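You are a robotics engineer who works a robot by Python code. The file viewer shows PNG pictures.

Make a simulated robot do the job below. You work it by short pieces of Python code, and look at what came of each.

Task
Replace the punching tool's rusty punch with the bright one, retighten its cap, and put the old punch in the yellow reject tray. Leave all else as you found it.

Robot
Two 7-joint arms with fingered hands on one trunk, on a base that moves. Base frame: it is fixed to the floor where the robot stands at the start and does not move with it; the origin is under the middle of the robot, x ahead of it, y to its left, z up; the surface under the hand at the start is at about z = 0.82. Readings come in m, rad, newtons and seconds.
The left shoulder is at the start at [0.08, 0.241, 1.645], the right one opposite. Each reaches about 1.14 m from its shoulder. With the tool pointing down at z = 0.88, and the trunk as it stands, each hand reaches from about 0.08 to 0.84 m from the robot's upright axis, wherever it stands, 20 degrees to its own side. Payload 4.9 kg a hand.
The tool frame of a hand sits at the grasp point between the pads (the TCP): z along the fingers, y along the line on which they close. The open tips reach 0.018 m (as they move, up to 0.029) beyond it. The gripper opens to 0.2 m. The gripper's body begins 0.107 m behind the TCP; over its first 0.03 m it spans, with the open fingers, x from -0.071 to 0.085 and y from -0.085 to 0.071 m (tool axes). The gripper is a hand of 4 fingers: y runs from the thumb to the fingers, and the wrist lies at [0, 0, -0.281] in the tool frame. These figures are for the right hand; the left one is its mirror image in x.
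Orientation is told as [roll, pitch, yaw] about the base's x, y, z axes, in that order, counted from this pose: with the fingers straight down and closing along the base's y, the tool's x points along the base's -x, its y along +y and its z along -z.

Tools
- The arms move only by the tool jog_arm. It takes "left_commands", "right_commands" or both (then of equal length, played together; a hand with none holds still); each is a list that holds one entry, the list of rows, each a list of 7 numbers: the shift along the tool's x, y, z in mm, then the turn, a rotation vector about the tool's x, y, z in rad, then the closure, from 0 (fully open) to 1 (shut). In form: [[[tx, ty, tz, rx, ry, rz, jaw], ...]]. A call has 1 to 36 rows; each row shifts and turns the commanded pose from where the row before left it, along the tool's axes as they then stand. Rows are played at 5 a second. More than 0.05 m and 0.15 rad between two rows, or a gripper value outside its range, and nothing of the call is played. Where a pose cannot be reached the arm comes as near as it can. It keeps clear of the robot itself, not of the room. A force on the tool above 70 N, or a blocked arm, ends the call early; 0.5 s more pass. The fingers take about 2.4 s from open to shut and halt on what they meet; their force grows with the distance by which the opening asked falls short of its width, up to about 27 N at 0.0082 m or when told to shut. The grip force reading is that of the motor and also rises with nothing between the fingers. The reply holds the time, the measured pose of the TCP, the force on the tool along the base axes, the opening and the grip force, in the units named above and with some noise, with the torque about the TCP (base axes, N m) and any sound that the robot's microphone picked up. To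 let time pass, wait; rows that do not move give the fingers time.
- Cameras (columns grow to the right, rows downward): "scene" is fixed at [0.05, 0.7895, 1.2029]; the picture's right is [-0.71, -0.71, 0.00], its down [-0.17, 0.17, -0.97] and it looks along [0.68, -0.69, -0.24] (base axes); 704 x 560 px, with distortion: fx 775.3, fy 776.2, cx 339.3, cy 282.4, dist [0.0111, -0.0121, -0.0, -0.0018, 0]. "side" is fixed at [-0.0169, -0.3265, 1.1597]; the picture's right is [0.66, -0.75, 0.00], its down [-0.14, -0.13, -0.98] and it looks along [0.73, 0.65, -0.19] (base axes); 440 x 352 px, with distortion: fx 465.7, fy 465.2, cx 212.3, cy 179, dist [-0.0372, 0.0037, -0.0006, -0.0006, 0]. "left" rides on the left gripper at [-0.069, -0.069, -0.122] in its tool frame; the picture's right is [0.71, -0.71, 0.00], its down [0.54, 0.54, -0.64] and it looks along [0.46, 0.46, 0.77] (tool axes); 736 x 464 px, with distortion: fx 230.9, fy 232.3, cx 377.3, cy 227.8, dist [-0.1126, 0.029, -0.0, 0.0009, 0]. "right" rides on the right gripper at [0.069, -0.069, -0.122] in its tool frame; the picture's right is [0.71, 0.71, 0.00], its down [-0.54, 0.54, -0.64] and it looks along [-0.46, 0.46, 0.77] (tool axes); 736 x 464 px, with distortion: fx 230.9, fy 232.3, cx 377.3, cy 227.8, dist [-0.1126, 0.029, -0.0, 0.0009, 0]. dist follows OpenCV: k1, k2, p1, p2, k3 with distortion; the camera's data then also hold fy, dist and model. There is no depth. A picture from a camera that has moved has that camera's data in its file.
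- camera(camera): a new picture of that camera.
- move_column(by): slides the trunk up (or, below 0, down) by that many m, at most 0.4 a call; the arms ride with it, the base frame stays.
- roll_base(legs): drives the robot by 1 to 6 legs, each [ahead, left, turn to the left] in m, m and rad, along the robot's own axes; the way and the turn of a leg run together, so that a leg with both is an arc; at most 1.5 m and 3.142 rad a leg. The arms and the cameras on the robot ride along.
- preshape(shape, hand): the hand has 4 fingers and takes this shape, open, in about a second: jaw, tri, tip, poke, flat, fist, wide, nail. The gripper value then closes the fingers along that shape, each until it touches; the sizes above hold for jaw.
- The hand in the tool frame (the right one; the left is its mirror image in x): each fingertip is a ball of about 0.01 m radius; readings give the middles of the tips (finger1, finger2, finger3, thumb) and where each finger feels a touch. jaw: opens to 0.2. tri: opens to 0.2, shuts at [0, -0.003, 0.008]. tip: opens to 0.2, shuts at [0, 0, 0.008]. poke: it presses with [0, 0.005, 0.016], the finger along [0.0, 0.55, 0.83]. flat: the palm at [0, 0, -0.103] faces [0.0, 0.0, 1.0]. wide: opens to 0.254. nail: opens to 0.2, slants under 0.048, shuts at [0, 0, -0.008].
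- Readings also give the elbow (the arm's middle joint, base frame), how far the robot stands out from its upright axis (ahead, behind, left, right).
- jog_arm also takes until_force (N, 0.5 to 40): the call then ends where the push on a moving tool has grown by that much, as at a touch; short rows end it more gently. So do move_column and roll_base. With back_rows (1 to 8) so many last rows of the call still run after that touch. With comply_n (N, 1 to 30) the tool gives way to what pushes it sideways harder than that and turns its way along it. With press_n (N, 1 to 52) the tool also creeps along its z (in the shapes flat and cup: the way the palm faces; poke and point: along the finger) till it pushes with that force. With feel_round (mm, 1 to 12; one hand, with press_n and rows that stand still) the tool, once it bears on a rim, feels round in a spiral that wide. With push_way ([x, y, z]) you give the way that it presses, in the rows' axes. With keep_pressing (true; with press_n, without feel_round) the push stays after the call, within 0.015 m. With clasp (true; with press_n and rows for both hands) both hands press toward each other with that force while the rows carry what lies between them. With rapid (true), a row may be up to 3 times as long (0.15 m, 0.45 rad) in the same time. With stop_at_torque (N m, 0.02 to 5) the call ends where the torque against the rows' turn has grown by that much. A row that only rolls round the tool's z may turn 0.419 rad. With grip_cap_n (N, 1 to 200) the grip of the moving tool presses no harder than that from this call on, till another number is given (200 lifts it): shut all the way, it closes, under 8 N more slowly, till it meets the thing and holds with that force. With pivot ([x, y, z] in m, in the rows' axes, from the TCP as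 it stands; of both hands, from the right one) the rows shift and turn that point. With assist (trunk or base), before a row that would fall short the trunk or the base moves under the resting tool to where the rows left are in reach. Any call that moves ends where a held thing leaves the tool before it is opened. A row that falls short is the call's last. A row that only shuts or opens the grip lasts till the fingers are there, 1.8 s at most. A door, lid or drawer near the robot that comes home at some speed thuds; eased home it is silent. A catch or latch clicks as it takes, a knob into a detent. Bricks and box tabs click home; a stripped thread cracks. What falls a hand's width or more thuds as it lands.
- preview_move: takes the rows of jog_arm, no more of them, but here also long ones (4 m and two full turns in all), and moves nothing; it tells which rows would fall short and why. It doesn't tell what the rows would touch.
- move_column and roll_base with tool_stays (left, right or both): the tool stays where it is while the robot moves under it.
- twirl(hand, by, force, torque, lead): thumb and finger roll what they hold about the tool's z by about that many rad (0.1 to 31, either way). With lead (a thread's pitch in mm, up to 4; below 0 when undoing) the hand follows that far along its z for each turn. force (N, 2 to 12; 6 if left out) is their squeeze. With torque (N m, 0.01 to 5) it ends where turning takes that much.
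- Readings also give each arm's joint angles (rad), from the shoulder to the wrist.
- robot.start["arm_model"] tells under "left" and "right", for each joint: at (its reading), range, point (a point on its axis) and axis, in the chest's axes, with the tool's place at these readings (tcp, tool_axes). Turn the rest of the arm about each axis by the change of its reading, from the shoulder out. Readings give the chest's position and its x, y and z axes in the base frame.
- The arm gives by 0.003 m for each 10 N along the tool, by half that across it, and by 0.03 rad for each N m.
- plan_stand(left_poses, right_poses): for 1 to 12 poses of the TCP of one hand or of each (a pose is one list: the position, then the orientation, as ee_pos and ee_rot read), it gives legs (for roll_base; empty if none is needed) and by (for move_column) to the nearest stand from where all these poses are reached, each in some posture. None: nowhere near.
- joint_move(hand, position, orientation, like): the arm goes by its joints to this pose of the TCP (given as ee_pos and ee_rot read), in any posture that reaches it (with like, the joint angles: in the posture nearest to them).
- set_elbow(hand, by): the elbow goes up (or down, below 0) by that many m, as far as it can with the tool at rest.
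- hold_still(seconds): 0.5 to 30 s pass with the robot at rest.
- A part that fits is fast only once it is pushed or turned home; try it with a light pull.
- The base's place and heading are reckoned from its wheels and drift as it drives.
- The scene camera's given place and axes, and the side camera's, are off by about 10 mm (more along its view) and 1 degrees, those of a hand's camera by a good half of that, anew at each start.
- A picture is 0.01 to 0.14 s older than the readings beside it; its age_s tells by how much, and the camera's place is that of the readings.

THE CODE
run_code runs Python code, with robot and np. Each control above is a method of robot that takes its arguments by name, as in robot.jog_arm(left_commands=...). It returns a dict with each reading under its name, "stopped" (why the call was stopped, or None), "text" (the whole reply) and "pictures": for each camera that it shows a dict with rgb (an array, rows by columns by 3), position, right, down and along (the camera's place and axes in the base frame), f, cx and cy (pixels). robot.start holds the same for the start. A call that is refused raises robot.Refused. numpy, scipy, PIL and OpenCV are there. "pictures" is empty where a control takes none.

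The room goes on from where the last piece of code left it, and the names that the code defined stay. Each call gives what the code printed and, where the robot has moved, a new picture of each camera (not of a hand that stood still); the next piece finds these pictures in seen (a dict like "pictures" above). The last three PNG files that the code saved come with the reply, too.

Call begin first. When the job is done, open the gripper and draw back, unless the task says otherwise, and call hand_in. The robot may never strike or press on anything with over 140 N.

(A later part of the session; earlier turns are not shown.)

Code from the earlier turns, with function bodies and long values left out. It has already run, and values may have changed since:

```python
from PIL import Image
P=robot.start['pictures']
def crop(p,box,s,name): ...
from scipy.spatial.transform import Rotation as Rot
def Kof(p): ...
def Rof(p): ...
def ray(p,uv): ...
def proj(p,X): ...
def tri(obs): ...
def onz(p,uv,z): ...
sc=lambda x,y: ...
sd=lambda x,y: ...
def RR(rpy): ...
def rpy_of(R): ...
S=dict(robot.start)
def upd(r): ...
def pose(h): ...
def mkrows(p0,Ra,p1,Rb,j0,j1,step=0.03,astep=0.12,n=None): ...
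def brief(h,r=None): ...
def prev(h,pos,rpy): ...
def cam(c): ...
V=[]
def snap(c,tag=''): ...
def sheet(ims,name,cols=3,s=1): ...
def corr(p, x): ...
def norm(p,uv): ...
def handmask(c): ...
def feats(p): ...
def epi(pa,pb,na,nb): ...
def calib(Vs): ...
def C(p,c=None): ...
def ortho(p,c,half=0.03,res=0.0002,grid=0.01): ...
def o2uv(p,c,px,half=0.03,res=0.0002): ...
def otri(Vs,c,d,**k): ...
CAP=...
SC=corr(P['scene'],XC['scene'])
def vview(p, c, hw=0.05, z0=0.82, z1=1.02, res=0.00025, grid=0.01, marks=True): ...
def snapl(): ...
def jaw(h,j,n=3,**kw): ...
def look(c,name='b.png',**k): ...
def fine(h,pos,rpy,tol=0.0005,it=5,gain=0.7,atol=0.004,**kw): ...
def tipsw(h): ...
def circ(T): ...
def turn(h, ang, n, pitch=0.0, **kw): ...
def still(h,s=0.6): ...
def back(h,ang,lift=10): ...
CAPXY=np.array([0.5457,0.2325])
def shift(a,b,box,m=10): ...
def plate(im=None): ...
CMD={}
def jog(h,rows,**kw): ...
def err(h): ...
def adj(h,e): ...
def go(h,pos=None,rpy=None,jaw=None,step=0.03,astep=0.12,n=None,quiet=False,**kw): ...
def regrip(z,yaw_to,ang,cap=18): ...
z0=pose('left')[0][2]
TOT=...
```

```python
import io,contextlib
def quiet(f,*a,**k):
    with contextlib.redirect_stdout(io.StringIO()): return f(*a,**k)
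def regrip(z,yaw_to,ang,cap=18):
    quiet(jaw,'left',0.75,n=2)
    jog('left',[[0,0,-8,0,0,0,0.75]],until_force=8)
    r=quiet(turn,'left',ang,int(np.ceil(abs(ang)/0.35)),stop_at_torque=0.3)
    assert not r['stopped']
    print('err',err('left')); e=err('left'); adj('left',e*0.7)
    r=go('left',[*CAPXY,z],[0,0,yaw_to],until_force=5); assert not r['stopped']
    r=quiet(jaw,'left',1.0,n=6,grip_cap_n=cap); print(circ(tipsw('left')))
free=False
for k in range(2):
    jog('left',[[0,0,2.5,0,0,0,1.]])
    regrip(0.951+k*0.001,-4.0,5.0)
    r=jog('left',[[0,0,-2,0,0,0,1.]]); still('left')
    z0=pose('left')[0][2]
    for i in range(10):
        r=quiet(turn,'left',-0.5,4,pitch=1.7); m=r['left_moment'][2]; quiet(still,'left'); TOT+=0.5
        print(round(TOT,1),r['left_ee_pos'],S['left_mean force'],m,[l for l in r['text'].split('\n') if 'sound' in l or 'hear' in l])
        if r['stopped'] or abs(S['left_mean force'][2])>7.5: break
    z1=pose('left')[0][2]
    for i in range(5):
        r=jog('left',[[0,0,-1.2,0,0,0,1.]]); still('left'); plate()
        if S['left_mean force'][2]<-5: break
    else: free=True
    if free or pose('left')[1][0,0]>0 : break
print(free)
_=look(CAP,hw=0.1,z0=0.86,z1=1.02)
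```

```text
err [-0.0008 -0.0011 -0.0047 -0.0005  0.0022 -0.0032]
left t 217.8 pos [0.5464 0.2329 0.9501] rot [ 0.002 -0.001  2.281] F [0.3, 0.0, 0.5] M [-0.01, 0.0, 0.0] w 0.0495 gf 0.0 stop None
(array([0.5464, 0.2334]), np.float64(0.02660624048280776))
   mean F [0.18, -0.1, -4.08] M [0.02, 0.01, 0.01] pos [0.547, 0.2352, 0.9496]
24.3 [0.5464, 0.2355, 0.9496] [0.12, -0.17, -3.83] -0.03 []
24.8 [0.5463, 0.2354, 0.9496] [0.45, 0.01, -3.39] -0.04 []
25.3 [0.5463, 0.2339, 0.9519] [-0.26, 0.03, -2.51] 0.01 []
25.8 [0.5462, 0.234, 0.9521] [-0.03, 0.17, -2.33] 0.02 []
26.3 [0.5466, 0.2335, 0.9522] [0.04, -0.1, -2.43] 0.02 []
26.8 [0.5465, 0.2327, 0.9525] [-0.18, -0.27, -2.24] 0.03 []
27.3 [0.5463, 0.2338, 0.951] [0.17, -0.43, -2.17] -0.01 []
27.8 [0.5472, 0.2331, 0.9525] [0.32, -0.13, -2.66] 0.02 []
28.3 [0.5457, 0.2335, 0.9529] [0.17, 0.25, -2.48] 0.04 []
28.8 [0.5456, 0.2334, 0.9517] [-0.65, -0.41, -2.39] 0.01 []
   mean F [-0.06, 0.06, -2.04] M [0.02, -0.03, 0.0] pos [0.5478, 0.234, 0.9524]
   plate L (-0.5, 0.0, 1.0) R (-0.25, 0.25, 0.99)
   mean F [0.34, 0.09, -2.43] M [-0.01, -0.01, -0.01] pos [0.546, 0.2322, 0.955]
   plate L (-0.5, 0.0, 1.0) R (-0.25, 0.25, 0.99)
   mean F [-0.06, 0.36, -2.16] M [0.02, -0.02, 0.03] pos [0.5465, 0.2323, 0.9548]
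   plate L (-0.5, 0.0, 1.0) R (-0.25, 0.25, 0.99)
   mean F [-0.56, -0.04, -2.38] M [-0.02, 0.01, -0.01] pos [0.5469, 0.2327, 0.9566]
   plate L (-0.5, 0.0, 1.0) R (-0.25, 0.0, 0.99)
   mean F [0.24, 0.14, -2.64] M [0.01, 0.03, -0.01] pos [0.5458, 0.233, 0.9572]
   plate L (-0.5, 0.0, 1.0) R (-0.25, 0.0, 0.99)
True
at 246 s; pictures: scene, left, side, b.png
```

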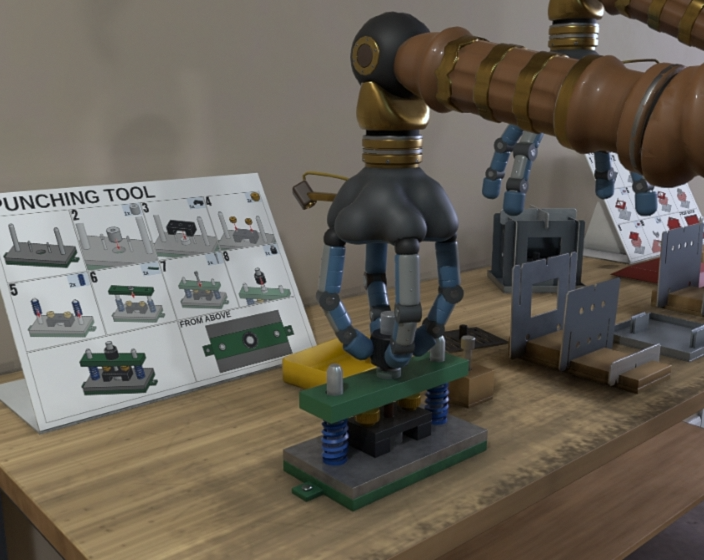

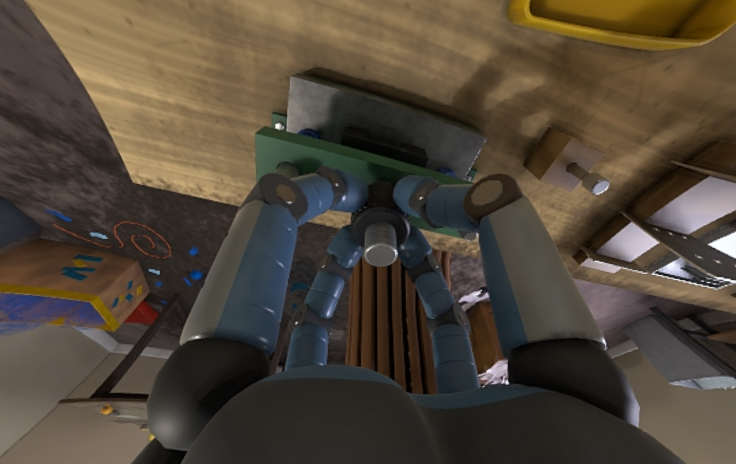

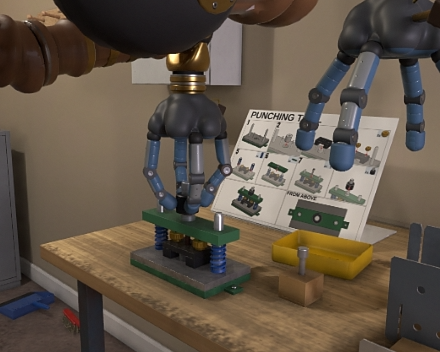

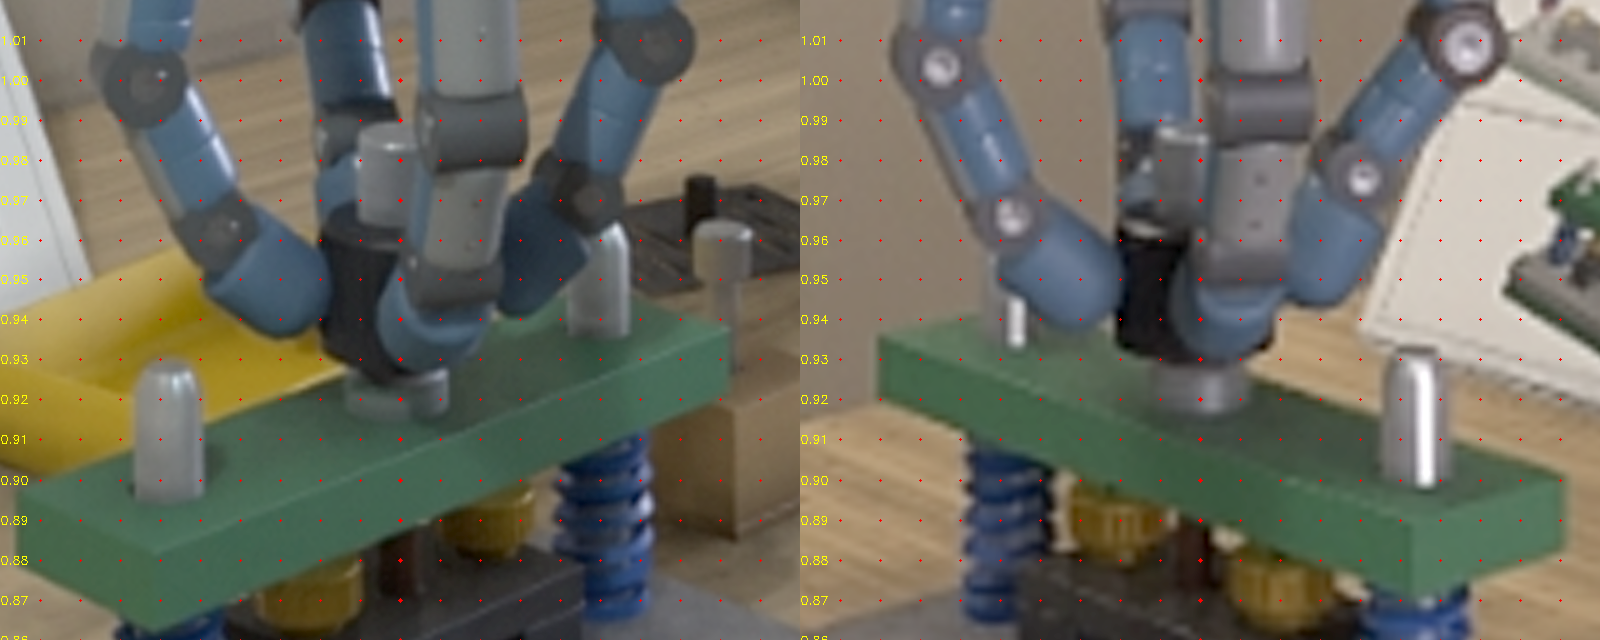

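```python
r=go('left',[0.546,0.233,0.985],[0,0,1.0],step=0.004,until_force=5); still('left')
r=go('left',[0.546,0.233,1.03],[0,0,1.0],step=0.01); still('left')
print(r['text'])
CAPHELD=cam('left'); CAPHELD['cam']='left'
_=look(CAP,hw=0.06,z0=0.86,z1=1.08)
```

```text
left t 249.0 pos [0.5468 0.234  0.983 ] rot [0.001 0.    0.996] F [-0.1, 0.7, -2.5] M [-0.03, -0.01, 0.0] w 0.0347 gf 18.0 stop None
   mean F [0.1, -0.22, -2.55] M [0.0, -0.05, 0.0] pos [0.5468, 0.234, 0.9832]
left t 251.1 pos [0.5467 0.2341 1.0266] rot [0.001 0.    0.996] F [0.9, 0.9, -2.9] M [0.01, -0.01, -0.03] w 0.0347 gf 17.7 stop None
   mean F [0.3, 0.21, -2.86] M [-0.01, 0.01, 0.02] pos [0.5468, 0.2341, 1.0265]
clock: 251.1
left_ee_pos: [0.5467, 0.2341, 1.0266]
left_ee_rot: [0.001, 0.0, 0.996]
left_contact_force: [0.9, 0.9, -2.9]
left_moment: [0.01, -0.01, -0.03]
left_grip_width: 0.0347
left_grip_force: 17.7
left_shape: jaw
left_fingertips: [[-0.026, 0.0004, 0.0068], [0.0008, 0.0268, 0.0077], [0.0261, -0.0001, 0.008], [0.0002, -0.0261, 0.0079]]
left_touch: [[-0.0194, -0.0016, 0.0067], [-0.0011, 0.02, 0.0086], [0.0197, 0.0014, 0.0085], [0.0011, -0.0193, 0.0083]]
left_joint angles: [-0.047, 0.047, 0.03, 1.892, -0.003, -1.937, 2.585]
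left_elbow: [0.1457, 0.2394, 1.2019]
right_ee_pos: [0.5505, -0.1026, 1.0788]
right_ee_rot: [0.002, 0.0, -0.003]
right_contact_force: [0.1, 0.4, 0.4]
right_moment: [0.02, 0.0, -0.03]
right_grip_width: 0.1999
right_grip_force: 0.1
right_shape: jaw
right_fingertips: [[0.1086, -0.0001, 0.0074], [-0.0002, 0.1088, 0.0077], [-0.1092, -0.0002, 0.008], [0.0, -0.1108, 0.0075]]
right_joint angles: [-1.279, 0.278, 1.157, 1.92, -0.279, -2.014, -1.555]
right_elbow: [0.1556, -0.1196, 1.2178]
left joints allow a turn about the tool's z of: [5.585, -0.349]
trunk travel left (down, up): [-0.663, 0.177]
robot x, y, heading: [0.0, 0.0006, 0.005]
stands out: [0.672, 0.3, 0.324, 0.337]
chest position: [0.0061, 0.0015, 1.6462]
chest axes: [[1.0, 0.0, -0.0032], [0.0, 1.0, -0.0007], [0.0032, 0.0007, 1.0]]
at 252 s; pictures: scene, left, side, b.png
```

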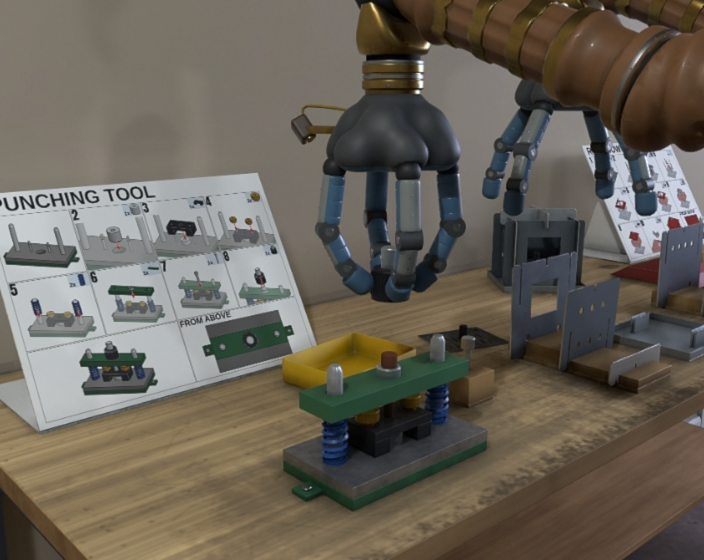

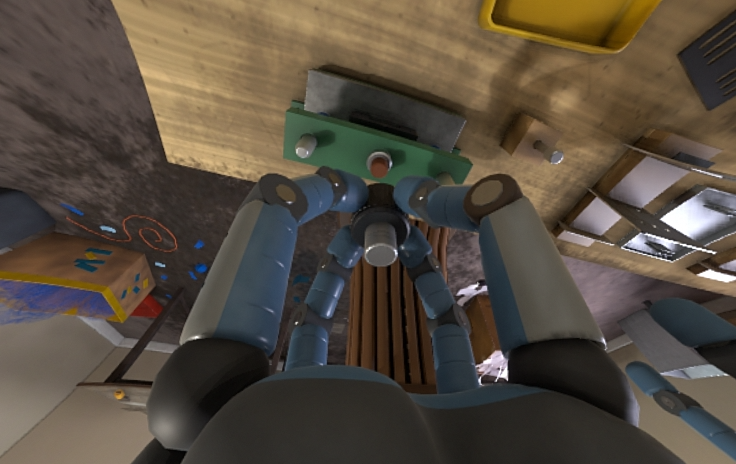

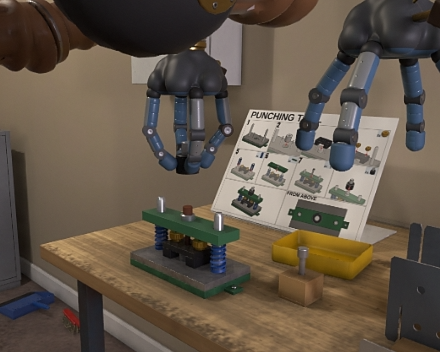

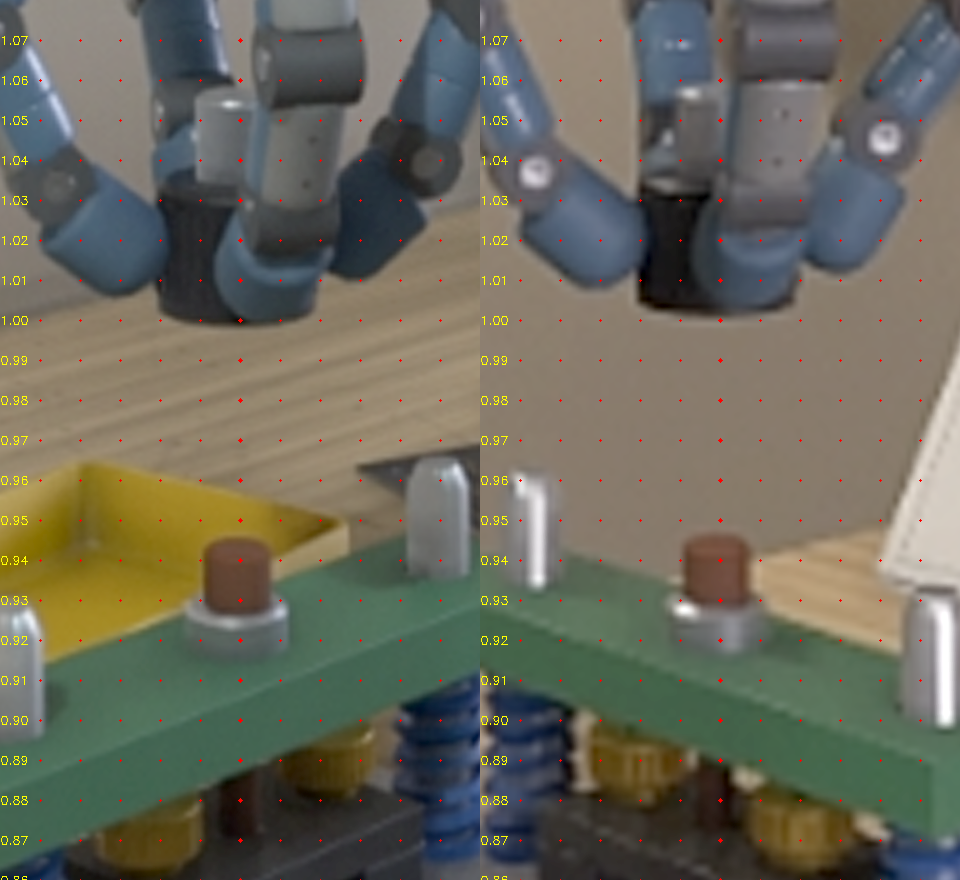

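```python
print('table corner',onz(C(P['left'],'left'),(366,189),0.823), onz(C(P['left'],'left'),(170,0),0.823))
r=go('left',[0.62,0.46,1.04],[0,0,1.0],step=0.02)
CMD['right']=pose('right')
jaw('right',0.85,n=2)
E=[]
for pos in ([0.546,0.02,1.05],[0.546,0.15,1.03],[0.546,0.233,1.02]):
    r=go('right',pos,[0,0,0]); E.append(err('right'))
    assert not r['stopped']
print(np.array(E)); adj('right',np.mean(E,0))
jaw('right',1.0,n=3,grip_cap_n=8)
jaw('right',0.9,n=3)
print(S['right_joint angles'])
_=look(CAP,hw=0.06,z0=0.88,z1=1.06)
```

```text
table corner [0.4394 0.5549 0.823 ] [0.7839 0.5349 0.823 ]
left t 254.8 pos [0.6218 0.4597 1.0371] rot [ 0.    -0.002  0.996] F [0.4, -0.1, -2.4] M [0.0, 0.02, -0.02] w 0.0347 gf 17.7 stop None
right t 258.5 pos [ 0.5506 -0.1022  1.0789] rot [ 0.002  0.    -0.003] F [0.2, -0.1, 0.7] M [-0.03, 0.0, -0.01] w 0.0296 gf 0.1 stop None
[[0.025, 0.001, 0.0082], [0.0004, 0.0235, 0.0079], [-0.0244, -0.0005, 0.0076], [-0.0002, -0.025, 0.0079]]
right t 260.1 pos [0.5445 0.0212 1.05  ] rot [-0.004  0.002  0.003] F [-0.7, 0.2, 0.2] M [0.02, 0.01, 0.02] w 0.0297 gf 0.1 stop None
right t 261.8 pos [0.5448 0.1509 1.0287] rot [-0.002  0.     0.003] F [0.9, 0.4, -0.1] M [-0.02, 0.0, 0.02] w 0.0297 gf 0.0 stop None
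right t 263.1 pos [0.5452 0.2331 1.0206] rot [-0.001 -0.001  0.005] F [0.0, -0.3, -0.3] M [-0.02, 0.04, 0.04] w 0.0297 gf 0.0 stop None
[[-0.0015  0.0012  0.     -0.004   0.002   0.003 ]
 [-0.0012  0.0009 -0.0013 -0.002  -0.      0.003 ]
 [-0.0008  0.0001  0.0006 -0.001  -0.001   0.005 ]]
right t 265.0 pos [0.5451 0.2335 1.0204] rot [ 0.001 -0.001  0.005] F [-0.2, 0.3, 0.4] M [-0.03, 0.01, 0.02] w 0.0002 gf 7.8 stop None
[[0.0099, -0.0002, 0.0102], [0.0002, 0.0113, 0.0094], [-0.01, -0.0001, 0.0099], [-0.0001, -0.01, 0.0084]]
right t 266.7 pos [0.5451 0.2335 1.0204] rot [ 0.001 -0.001  0.005] F [-0.5, -0.6, 0.2] M [0.01, 0.03, -0.01] w 0.0185 gf 0.2 stop None
[[0.0194, 0.0002, 0.0081], [-0.0004, 0.0193, 0.0083], [-0.02, 0.0006, 0.0071], [0.0007, -0.0187, 0.0092]]
[-1.349, 0.641, 0.953, 1.269, -0.511, -1.658, -1.122]
at 267 s; pictures: scene, right, left, side, b.png
```

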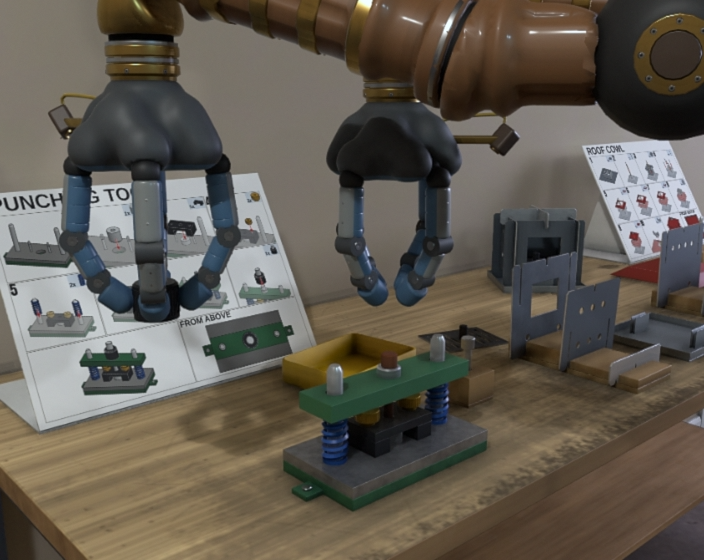

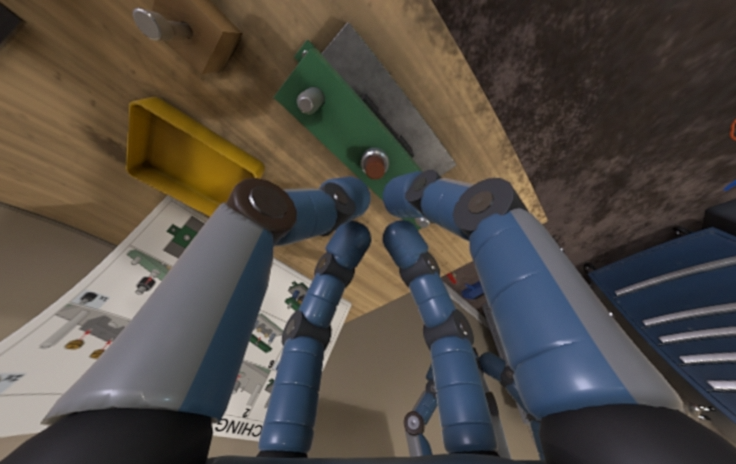

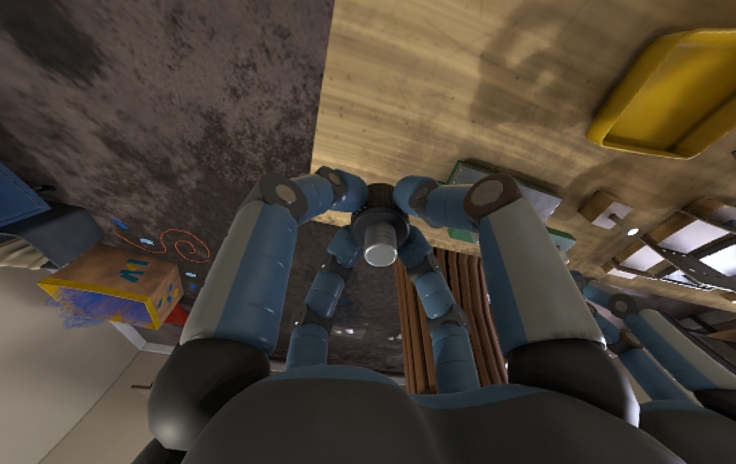

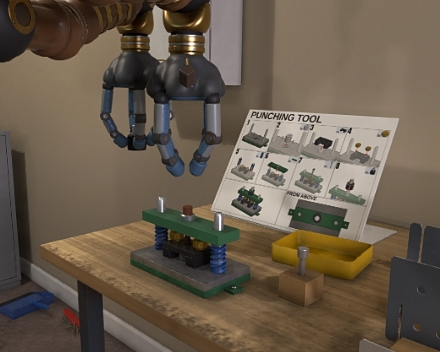

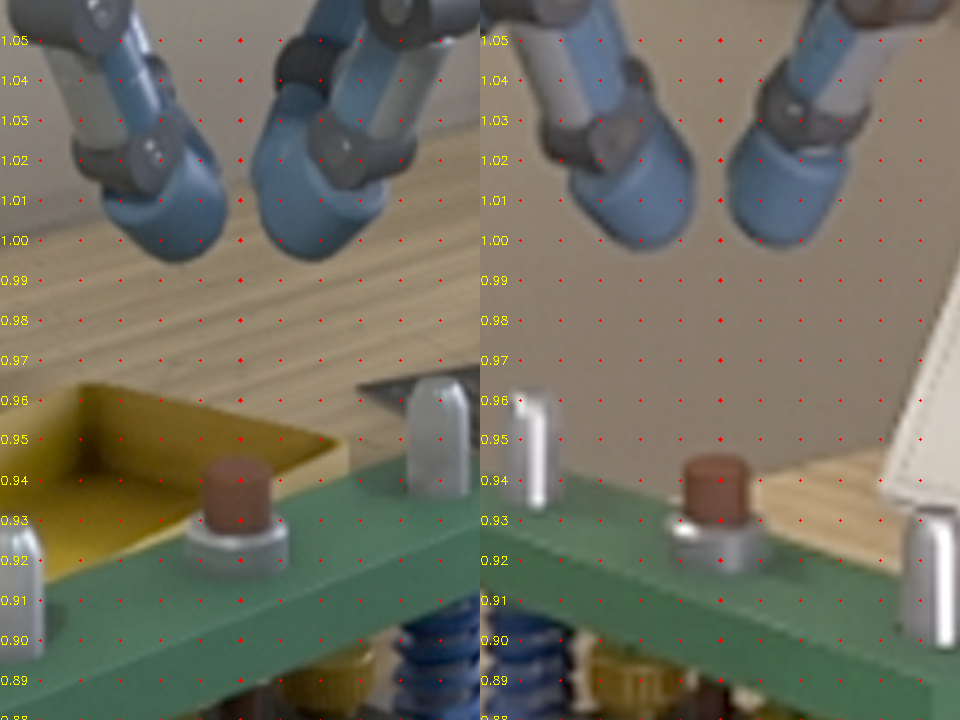

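```python
PX=np.array([0.5464,0.2338])
r=go('right',[*PX,0.965],[0,0,0],step=0.015,until_force=3)
e=err('right'); print(e); adj('right',e*0.7)
r=go('right',[*PX,0.9478],[0,0,0],step=0.003,until_force=2); still('right')
_=look(CAP,hw=0.05,z0=0.90,z1=0.98,res=0.000125)
```

```text
right t 269.4 pos [0.5456 0.2352 0.9644] rot [0.001 0.001 0.005] F [0.2, 0.0, -0.1] M [0.02, 0.0, 0.02] w 0.0185 gf 0.1 stop None
[-0.0008  0.0014 -0.0006  0.001   0.001   0.005 ]
right t 271.1 pos [0.547  0.2337 0.9484] rot [-0.001  0.    -0.005] F [-1.0, -0.4, -0.3] M [-0.04, 0.03, 0.0] w 0.0185 gf 0.0 stop None
   mean F [0.18, 0.14, 0.03] M [-0.01, -0.03, 0.0] pos [0.5469, 0.2336, 0.9484]
at 272 s; pictures: scene, right, side, b.png
```

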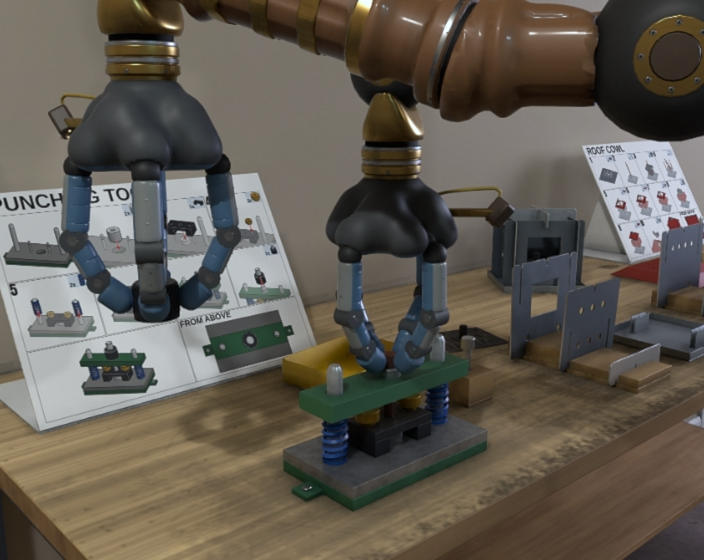

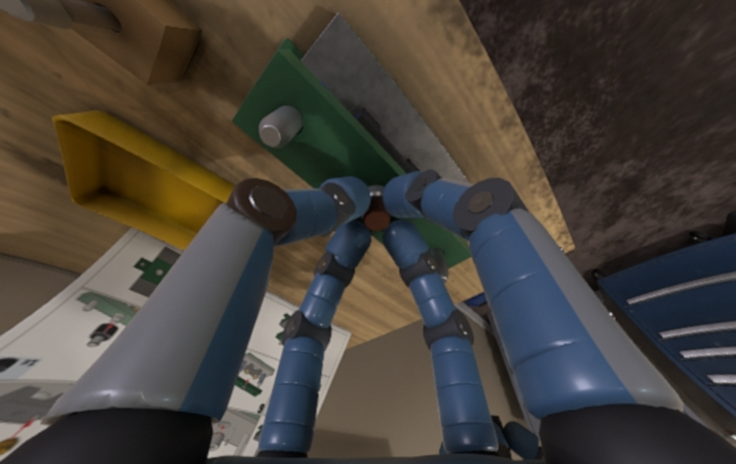

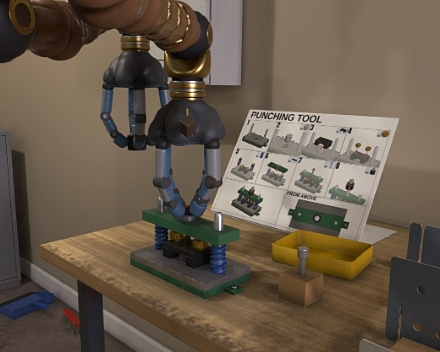

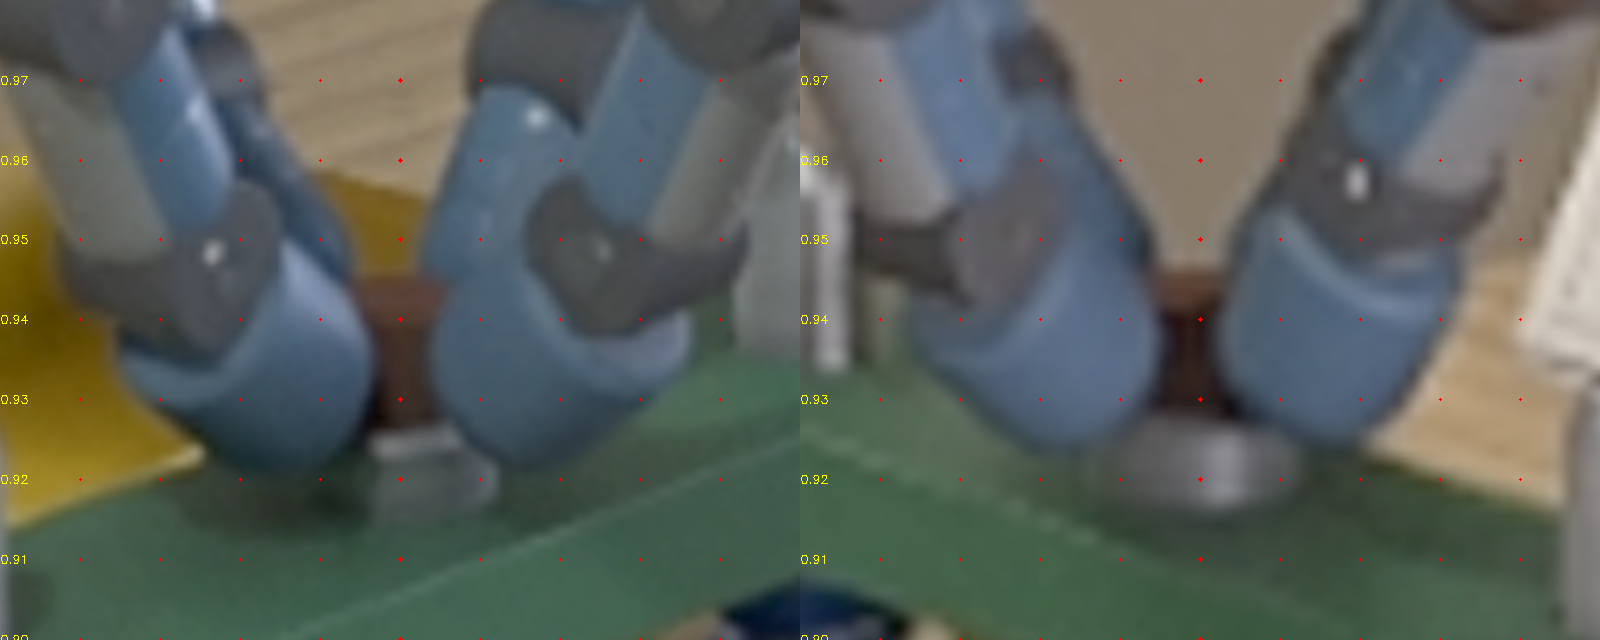

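```python
r=jaw('right',1.0,n=6,grip_cap_n=7); still('right')
print(r.get('right_touch'),circ(tipsw('right')))
_=look(CAP,hw=0.05,z0=0.90,z1=0.98,res=0.000125)
```

```text
right t 273.8 pos [0.5469 0.2336 0.9482] rot [-0.001  0.    -0.005] F [0.1, 0.5, -0.1] M [0.02, 0.0, 0.01] w 0.0121 gf 7.2 stop None
[[0.0162, -0.0003, 0.0078], [-0.0007, 0.0158, 0.0078], [-0.0155, -0.0001, 0.0085], [0.0004, -0.0149, 0.0073]]
   mean F [-0.26, -0.16, 0.17] M [-0.02, 0.0, -0.02] pos [0.5469, 0.2336, 0.9482]
[[0.0083, 0.0004, 0.0085], [-0.0008, 0.0091, 0.0085], [-0.0088, -0.0007, 0.0082], [0.0009, -0.0086, 0.0076]] (array([0.5465, 0.2341]), np.float64(0.01561801313618064))
at 274 s; pictures: scene, right, side, b.png
```

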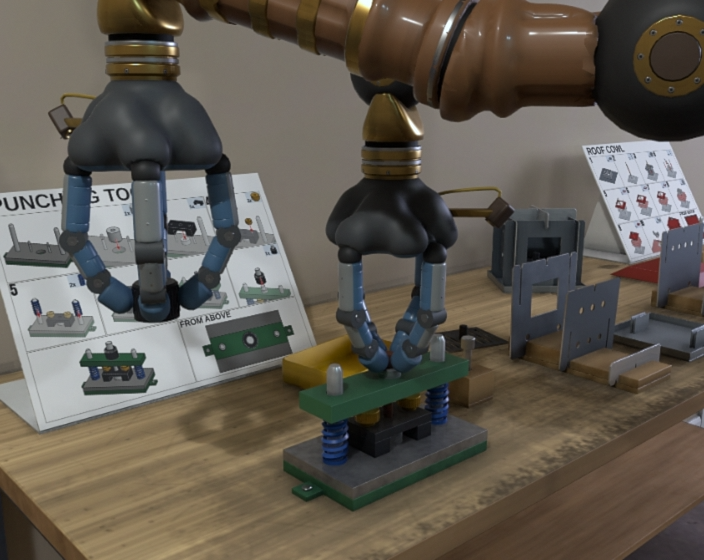

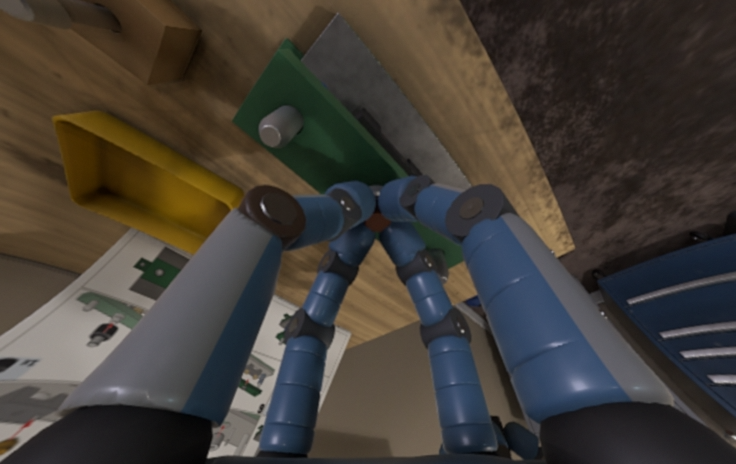

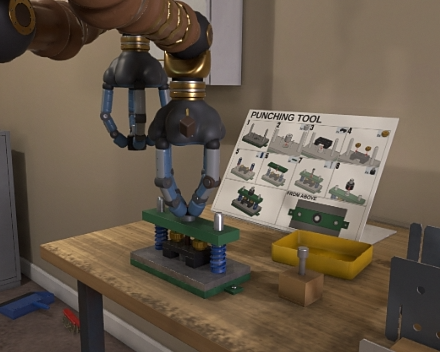

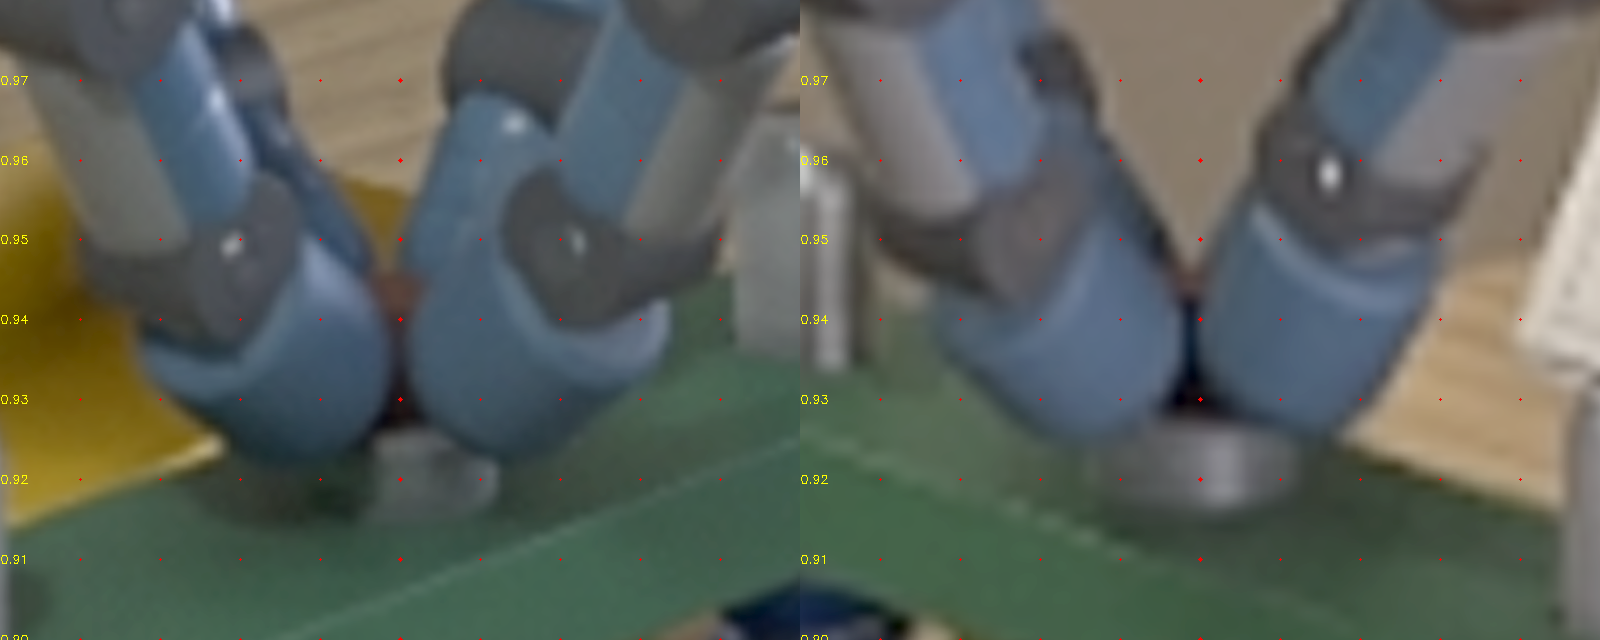

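```python
HOLE=np.array([0.5466,0.2340])
quiet(jaw,'right',1.0,n=2,grip_cap_n=10)
for dz in (4,8,12,16,20,20):
    n=int(dz/2)
    r=jog('right',[[0,0,-2,0,0,0,1.]]*n,until_force=5); brief('right',r)
    if r['stopped']: break
still('right'); plate(); print(S.get('right_touch'))
OLDV=look(CAP,hw=0.05,z0=0.88,z1=1.06,res=0.0002)
```

```text
right t 276.2 pos [0.5463 0.2343 0.952 ] rot [-0.001  0.    -0.005] F [0.3, -0.2, -0.4] M [-0.03, -0.03, 0.01] w 0.0117 gf 10.0 stop None
right t 277.5 pos [0.5467 0.2342 0.9592] rot [-0.001  0.    -0.005] F [0.8, -1.2, -0.1] M [0.01, 0.0, -0.01] w 0.0117 gf 10.5 stop None
right t 279.2 pos [0.5475 0.2337 0.9713] rot [-0.001  0.    -0.005] F [-0.2, 0.0, -0.6] M [-0.02, 0.0, 0.0] w 0.0117 gf 9.7 stop None
right t 281.3 pos [0.5463 0.2332 0.9873] rot [-0.001  0.    -0.005] F [-0.3, -0.7, -1.4] M [0.01, 0.01, 0.04] w 0.0118 gf 9.8 stop None
right t 283.8 pos [0.5457 0.233  1.0075] rot [-0.001  0.    -0.005] F [0.4, 0.2, -0.3] M [-0.02, 0.02, -0.03] w 0.0118 gf 9.9 stop None
right t 286.3 pos [0.5446 0.2338 1.0267] rot [-0.001  0.    -0.005] F [-0.7, 0.4, 0.3] M [-0.01, 0.01, 0.0] w 0.0117 gf 9.9 stop None
   mean F [0.33, -0.31, -0.82] M [0.02, -0.01, 0.0] pos [0.5446, 0.2338, 1.0267]
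   plate L (-0.75, 0.0, 1.0) R (-0.25, 0.0, 1.0)
[[0.0086, 0.0016, 0.0075], [-0.0006, 0.009, 0.0079], [-0.0099, -0.0009, 0.008], [0.0009, -0.0074, 0.0075]]
at 287 s; pictures: scene, right, side, b.png
```

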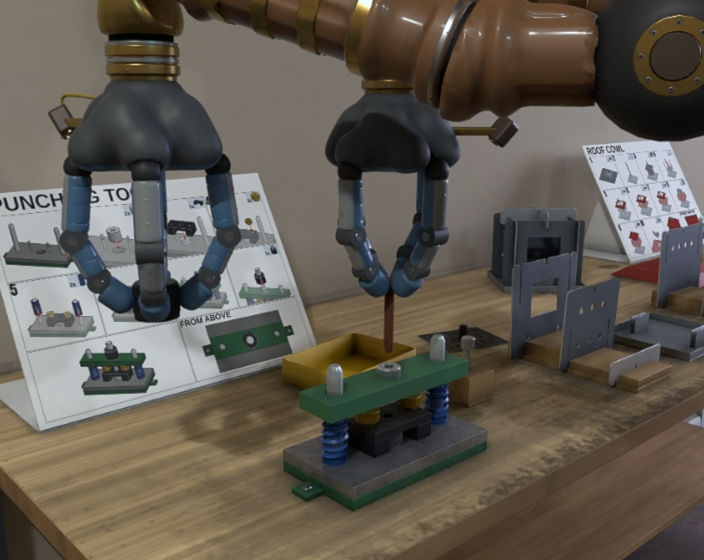

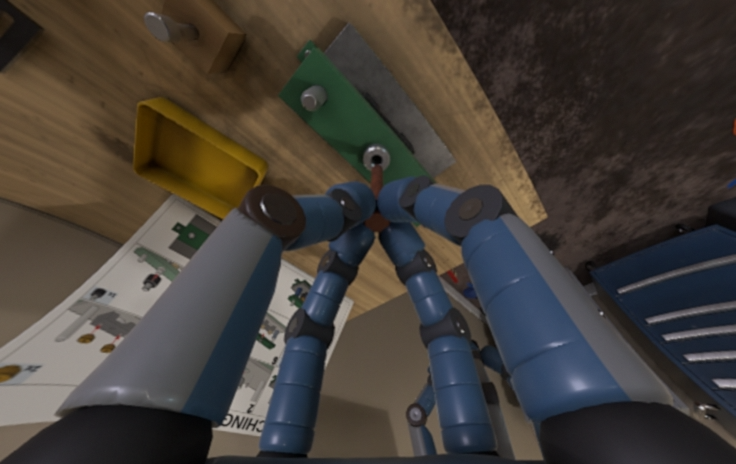

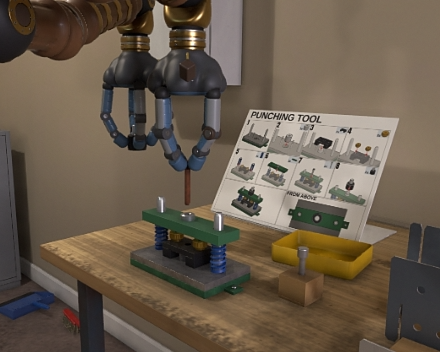

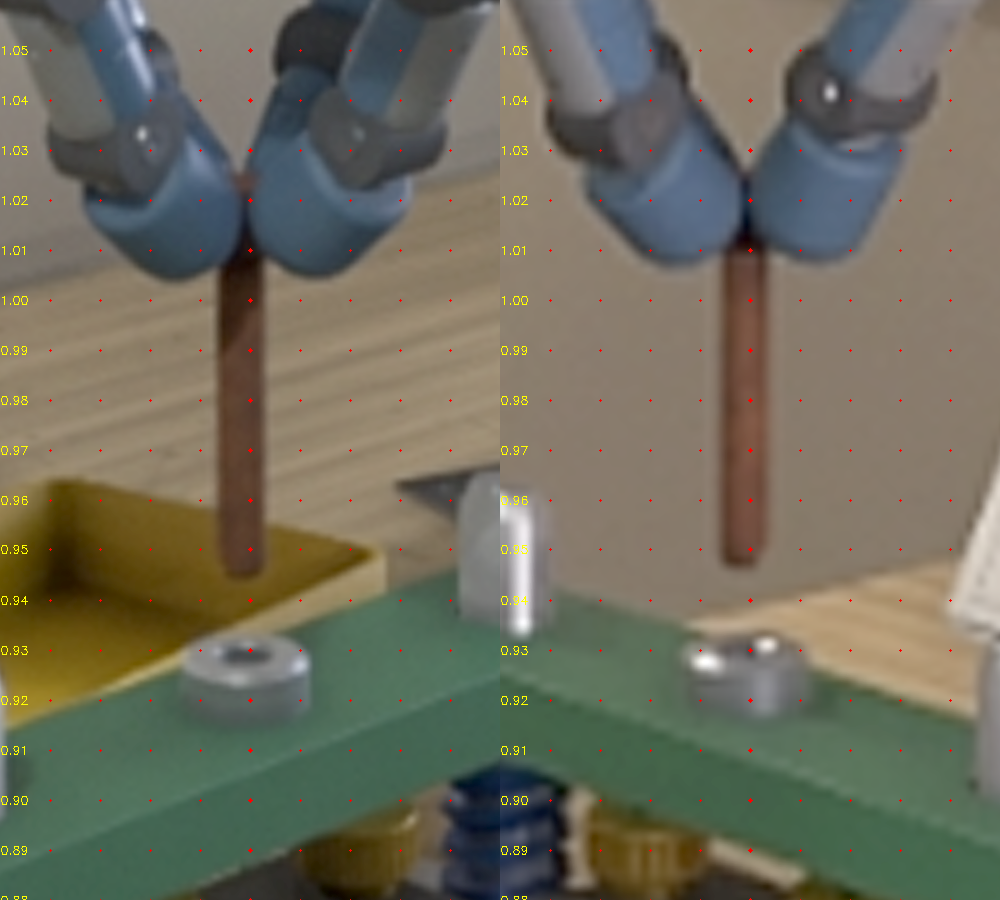

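```python
for nm,b,t in [('window panel L',(512,360),(513,266)),('hole panel L',(562,372),(568,292))]:
    B=onz(SC,b,0.823); o,d=ray(SC,t); s=np.linalg.norm((B-o)[:2])/np.linalg.norm(d[:2]); print(nm,B,o+d*s)
print('grille',onz(SC,(419,336),0.823),onz(SC,(507,342),0.823),onz(SC,(447,351),0.823))
Image.fromarray(ortho(C(V[0]),[0.68,-0.05,0.825],half=0.25,res=0.0007,grid=0.05)).save('a.png')
r=go('right',[0.546,0.233,1.06],[0,0,0],step=0.015)
r=go('right',[0.70,0.10,1.06],[0,0,-0.785],step=0.02)
Rt=Rot.from_rotvec([0.785,0,0]).as_matrix()@RR([0,0,-0.785])
tipT=np.array([0.752,0.125,0.832]); TCPt=tipT-Rt[:,2]*0.081; print(TCPt, 'wrist',TCPt-Rt[:,2]*0.281)
prev('right',TCPt,Rt)
```

```text
window panel L [ 0.6322 -0.1381  0.823 ] [ 0.6377 -0.1346  0.9657]
hole panel L [ 0.554  -0.1459  0.823 ] [ 0.554  -0.1459  0.9405]
grille [ 0.8038 -0.1285  0.823 ] [ 0.6863 -0.2059  0.823 ] [ 0.725  -0.1011  0.823 ]
right t 288.0 pos [0.5445 0.2331 1.0603] rot [-0.001  0.    -0.005] F [-0.1, 0.3, -1.5] M [0.01, -0.02, 0.0] w 0.0117 gf 10.1 stop None
right t 291.5 pos [0.6985 0.0996 1.06  ] rot [ 0.006 -0.003 -0.79 ] F [0.2, 0.0, -0.5] M [-0.04, 0.0, -0.01] w 0.0113 gf 10.0 stop None
[0.752  0.0677 0.8893] wrist [ 0.752  -0.1309  1.0881]
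right hand would fall short: row 6 (row 6: the arm is stretched; short by 0.013 m and 0.052 rad; the last pose is in reach with the trunk moved by -0.15 m; with assist the robot looks for a place from which the rows are in reach)
right fingertips at the last pose, as now bent (base frame): [[0.742, 0.08, 0.892], [0.764, 0.081, 0.892], [0.764, 0.065, 0.876], [0.742, 0.066, 0.876]]
at 292 s; pictures: scene, right, side, a.png
```

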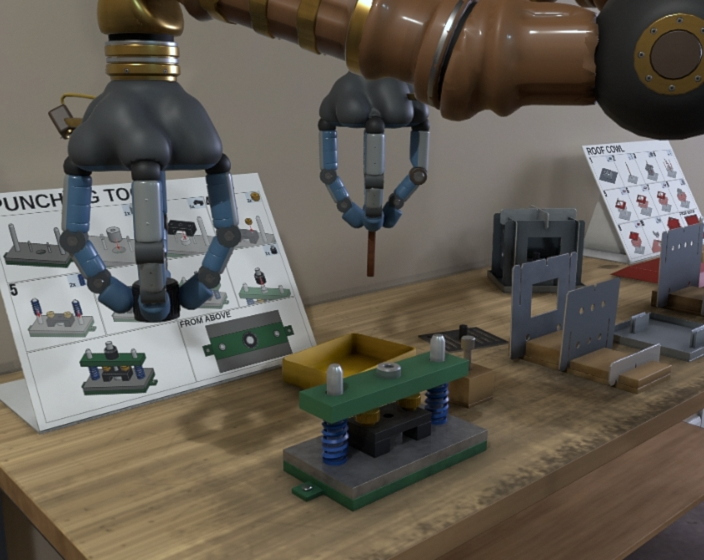

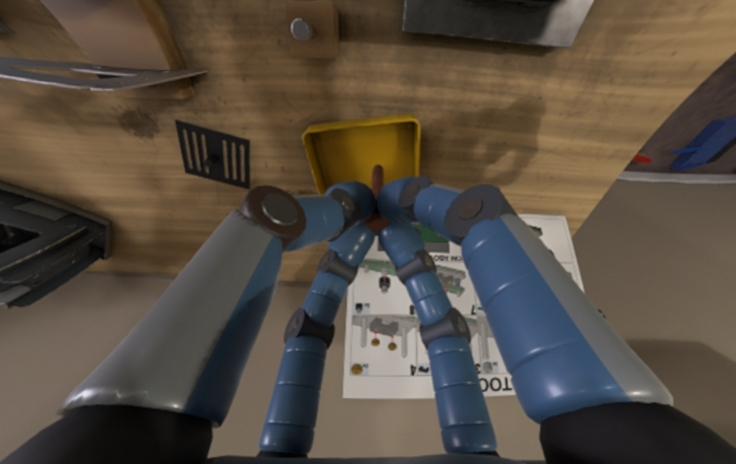

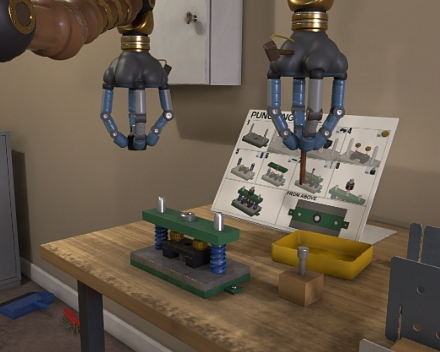

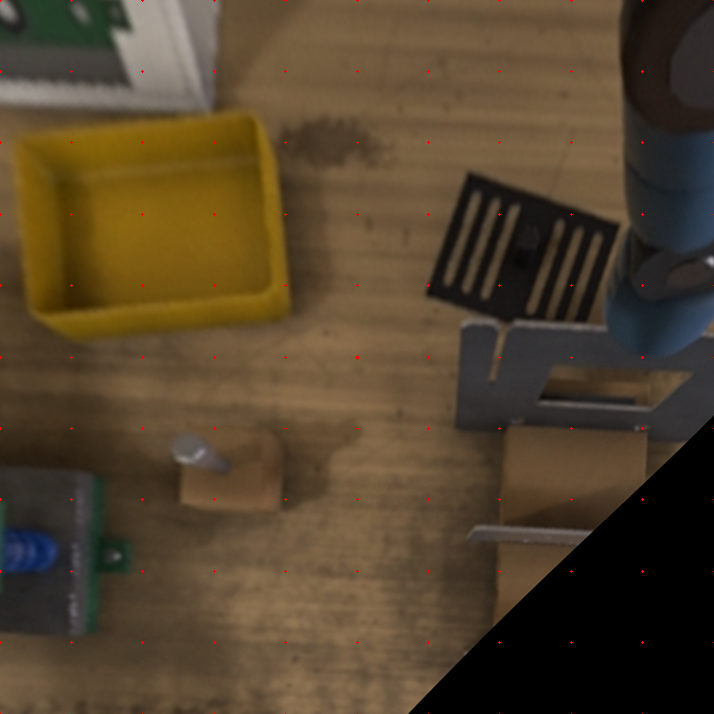

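```python
hd=np.radians(-118); u=np.array([np.cos(hd),np.sin(hd),0])
ax=np.cross([0,0,1.],u)
Rt=Rot.from_rotvec(ax*0.785).as_matrix()@RR([0,0,-0.785+np.radians(-28)])
print('tool z',Rt[:,2])
tipT=np.array([0.775,0.118,0.832]); TCPt=tipT-Rt[:,2]*0.081; print(TCPt,'wrist',TCPt-Rt[:,2]*0.281,'cam',TCPt+Rt@np.array([0.08,-0.08,-0.125]))
prev('right',TCPt,Rt)
r=go('right',TCPt+[0,0,0.12],Rt,step=0.02,astep=0.08,until_force=6)
print(S['right_elbow'],S['right_joint angles'])
```

```text
tool z [ 0.3318  0.6241 -0.7074]
[0.7481 0.0674 0.8893] wrist [ 0.6549 -0.1079  1.0881] cam [0.6067 0.0425 0.9777]
every row is in reach
right fingertips at the last pose, as now bent (base frame): [[0.745, 0.084, 0.891], [0.765, 0.074, 0.892], [0.757, 0.06, 0.876], [0.738, 0.071, 0.876]]
right t 295.9 pos [0.7468 0.0671 1.0088] rot [ 0.62   0.52  -1.104] F [0.3, 0.3, -1.1] M [-0.03, 0.0, -0.05] w 0.0113 gf 9.7 stop None
[0.2618, -0.0063, 1.3058] [-1.066, 0.717, 1.552, 1.34, 0.073, -1.342, -0.799]
at 296 s; pictures: scene, right, side
```

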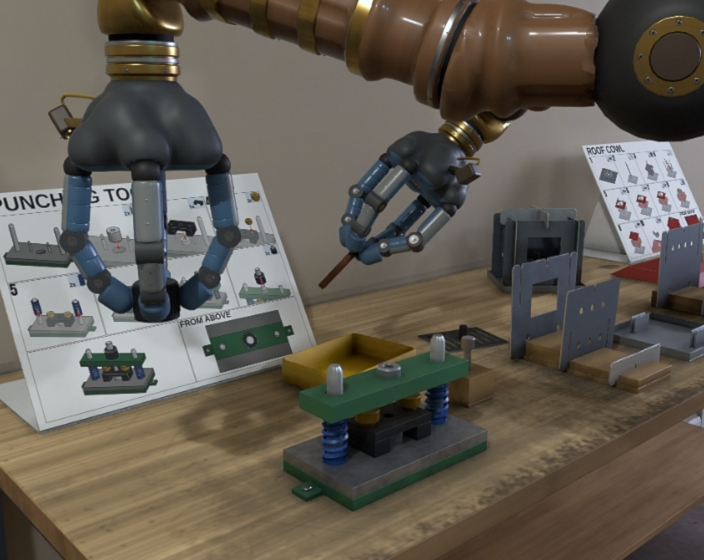

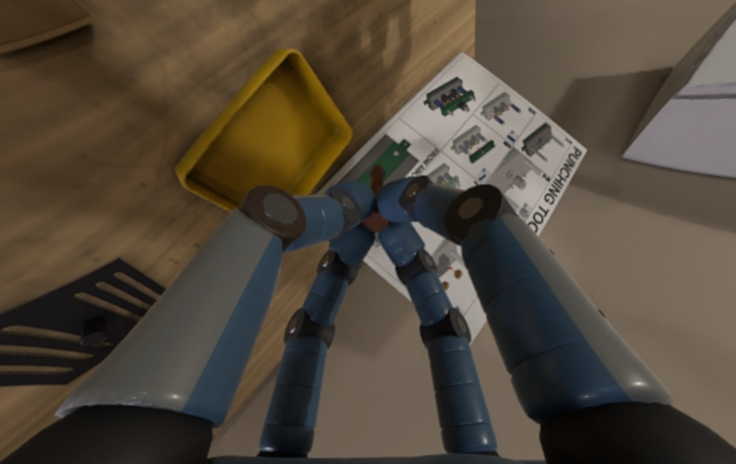

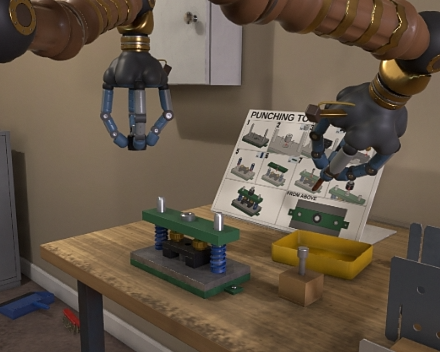

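```python
r=go('right',TCPt+[0,0,0.03],Rt,step=0.015,until_force=3)
if not r['stopped']: r=go('right',TCPt+[0,0,0.001],Rt,step=0.004,until_force=2)
a=cam('scene');b=cam('side');crop(a,(260,220,600,420),3.5,'a.png');crop(b,(240,130,440,330),4,'b.png')
```

```text
right t 300.0 pos [0.7479 0.0665 0.9199] rot [ 0.614  0.525 -1.106] F [-1.1, -0.4, -0.8] M [-0.01, 0.0, 0.0] w 0.0113 gf 10.1 stop None
right t 302.1 pos [0.749  0.0674 0.8912] rot [ 0.615  0.525 -1.106] F [0.6, 0.1, 0.6] M [-0.01, 0.0, 0.01] w 0.0113 gf 9.5 stop None
at 302 s; pictures: scene, right, side, a.png, b.png
```

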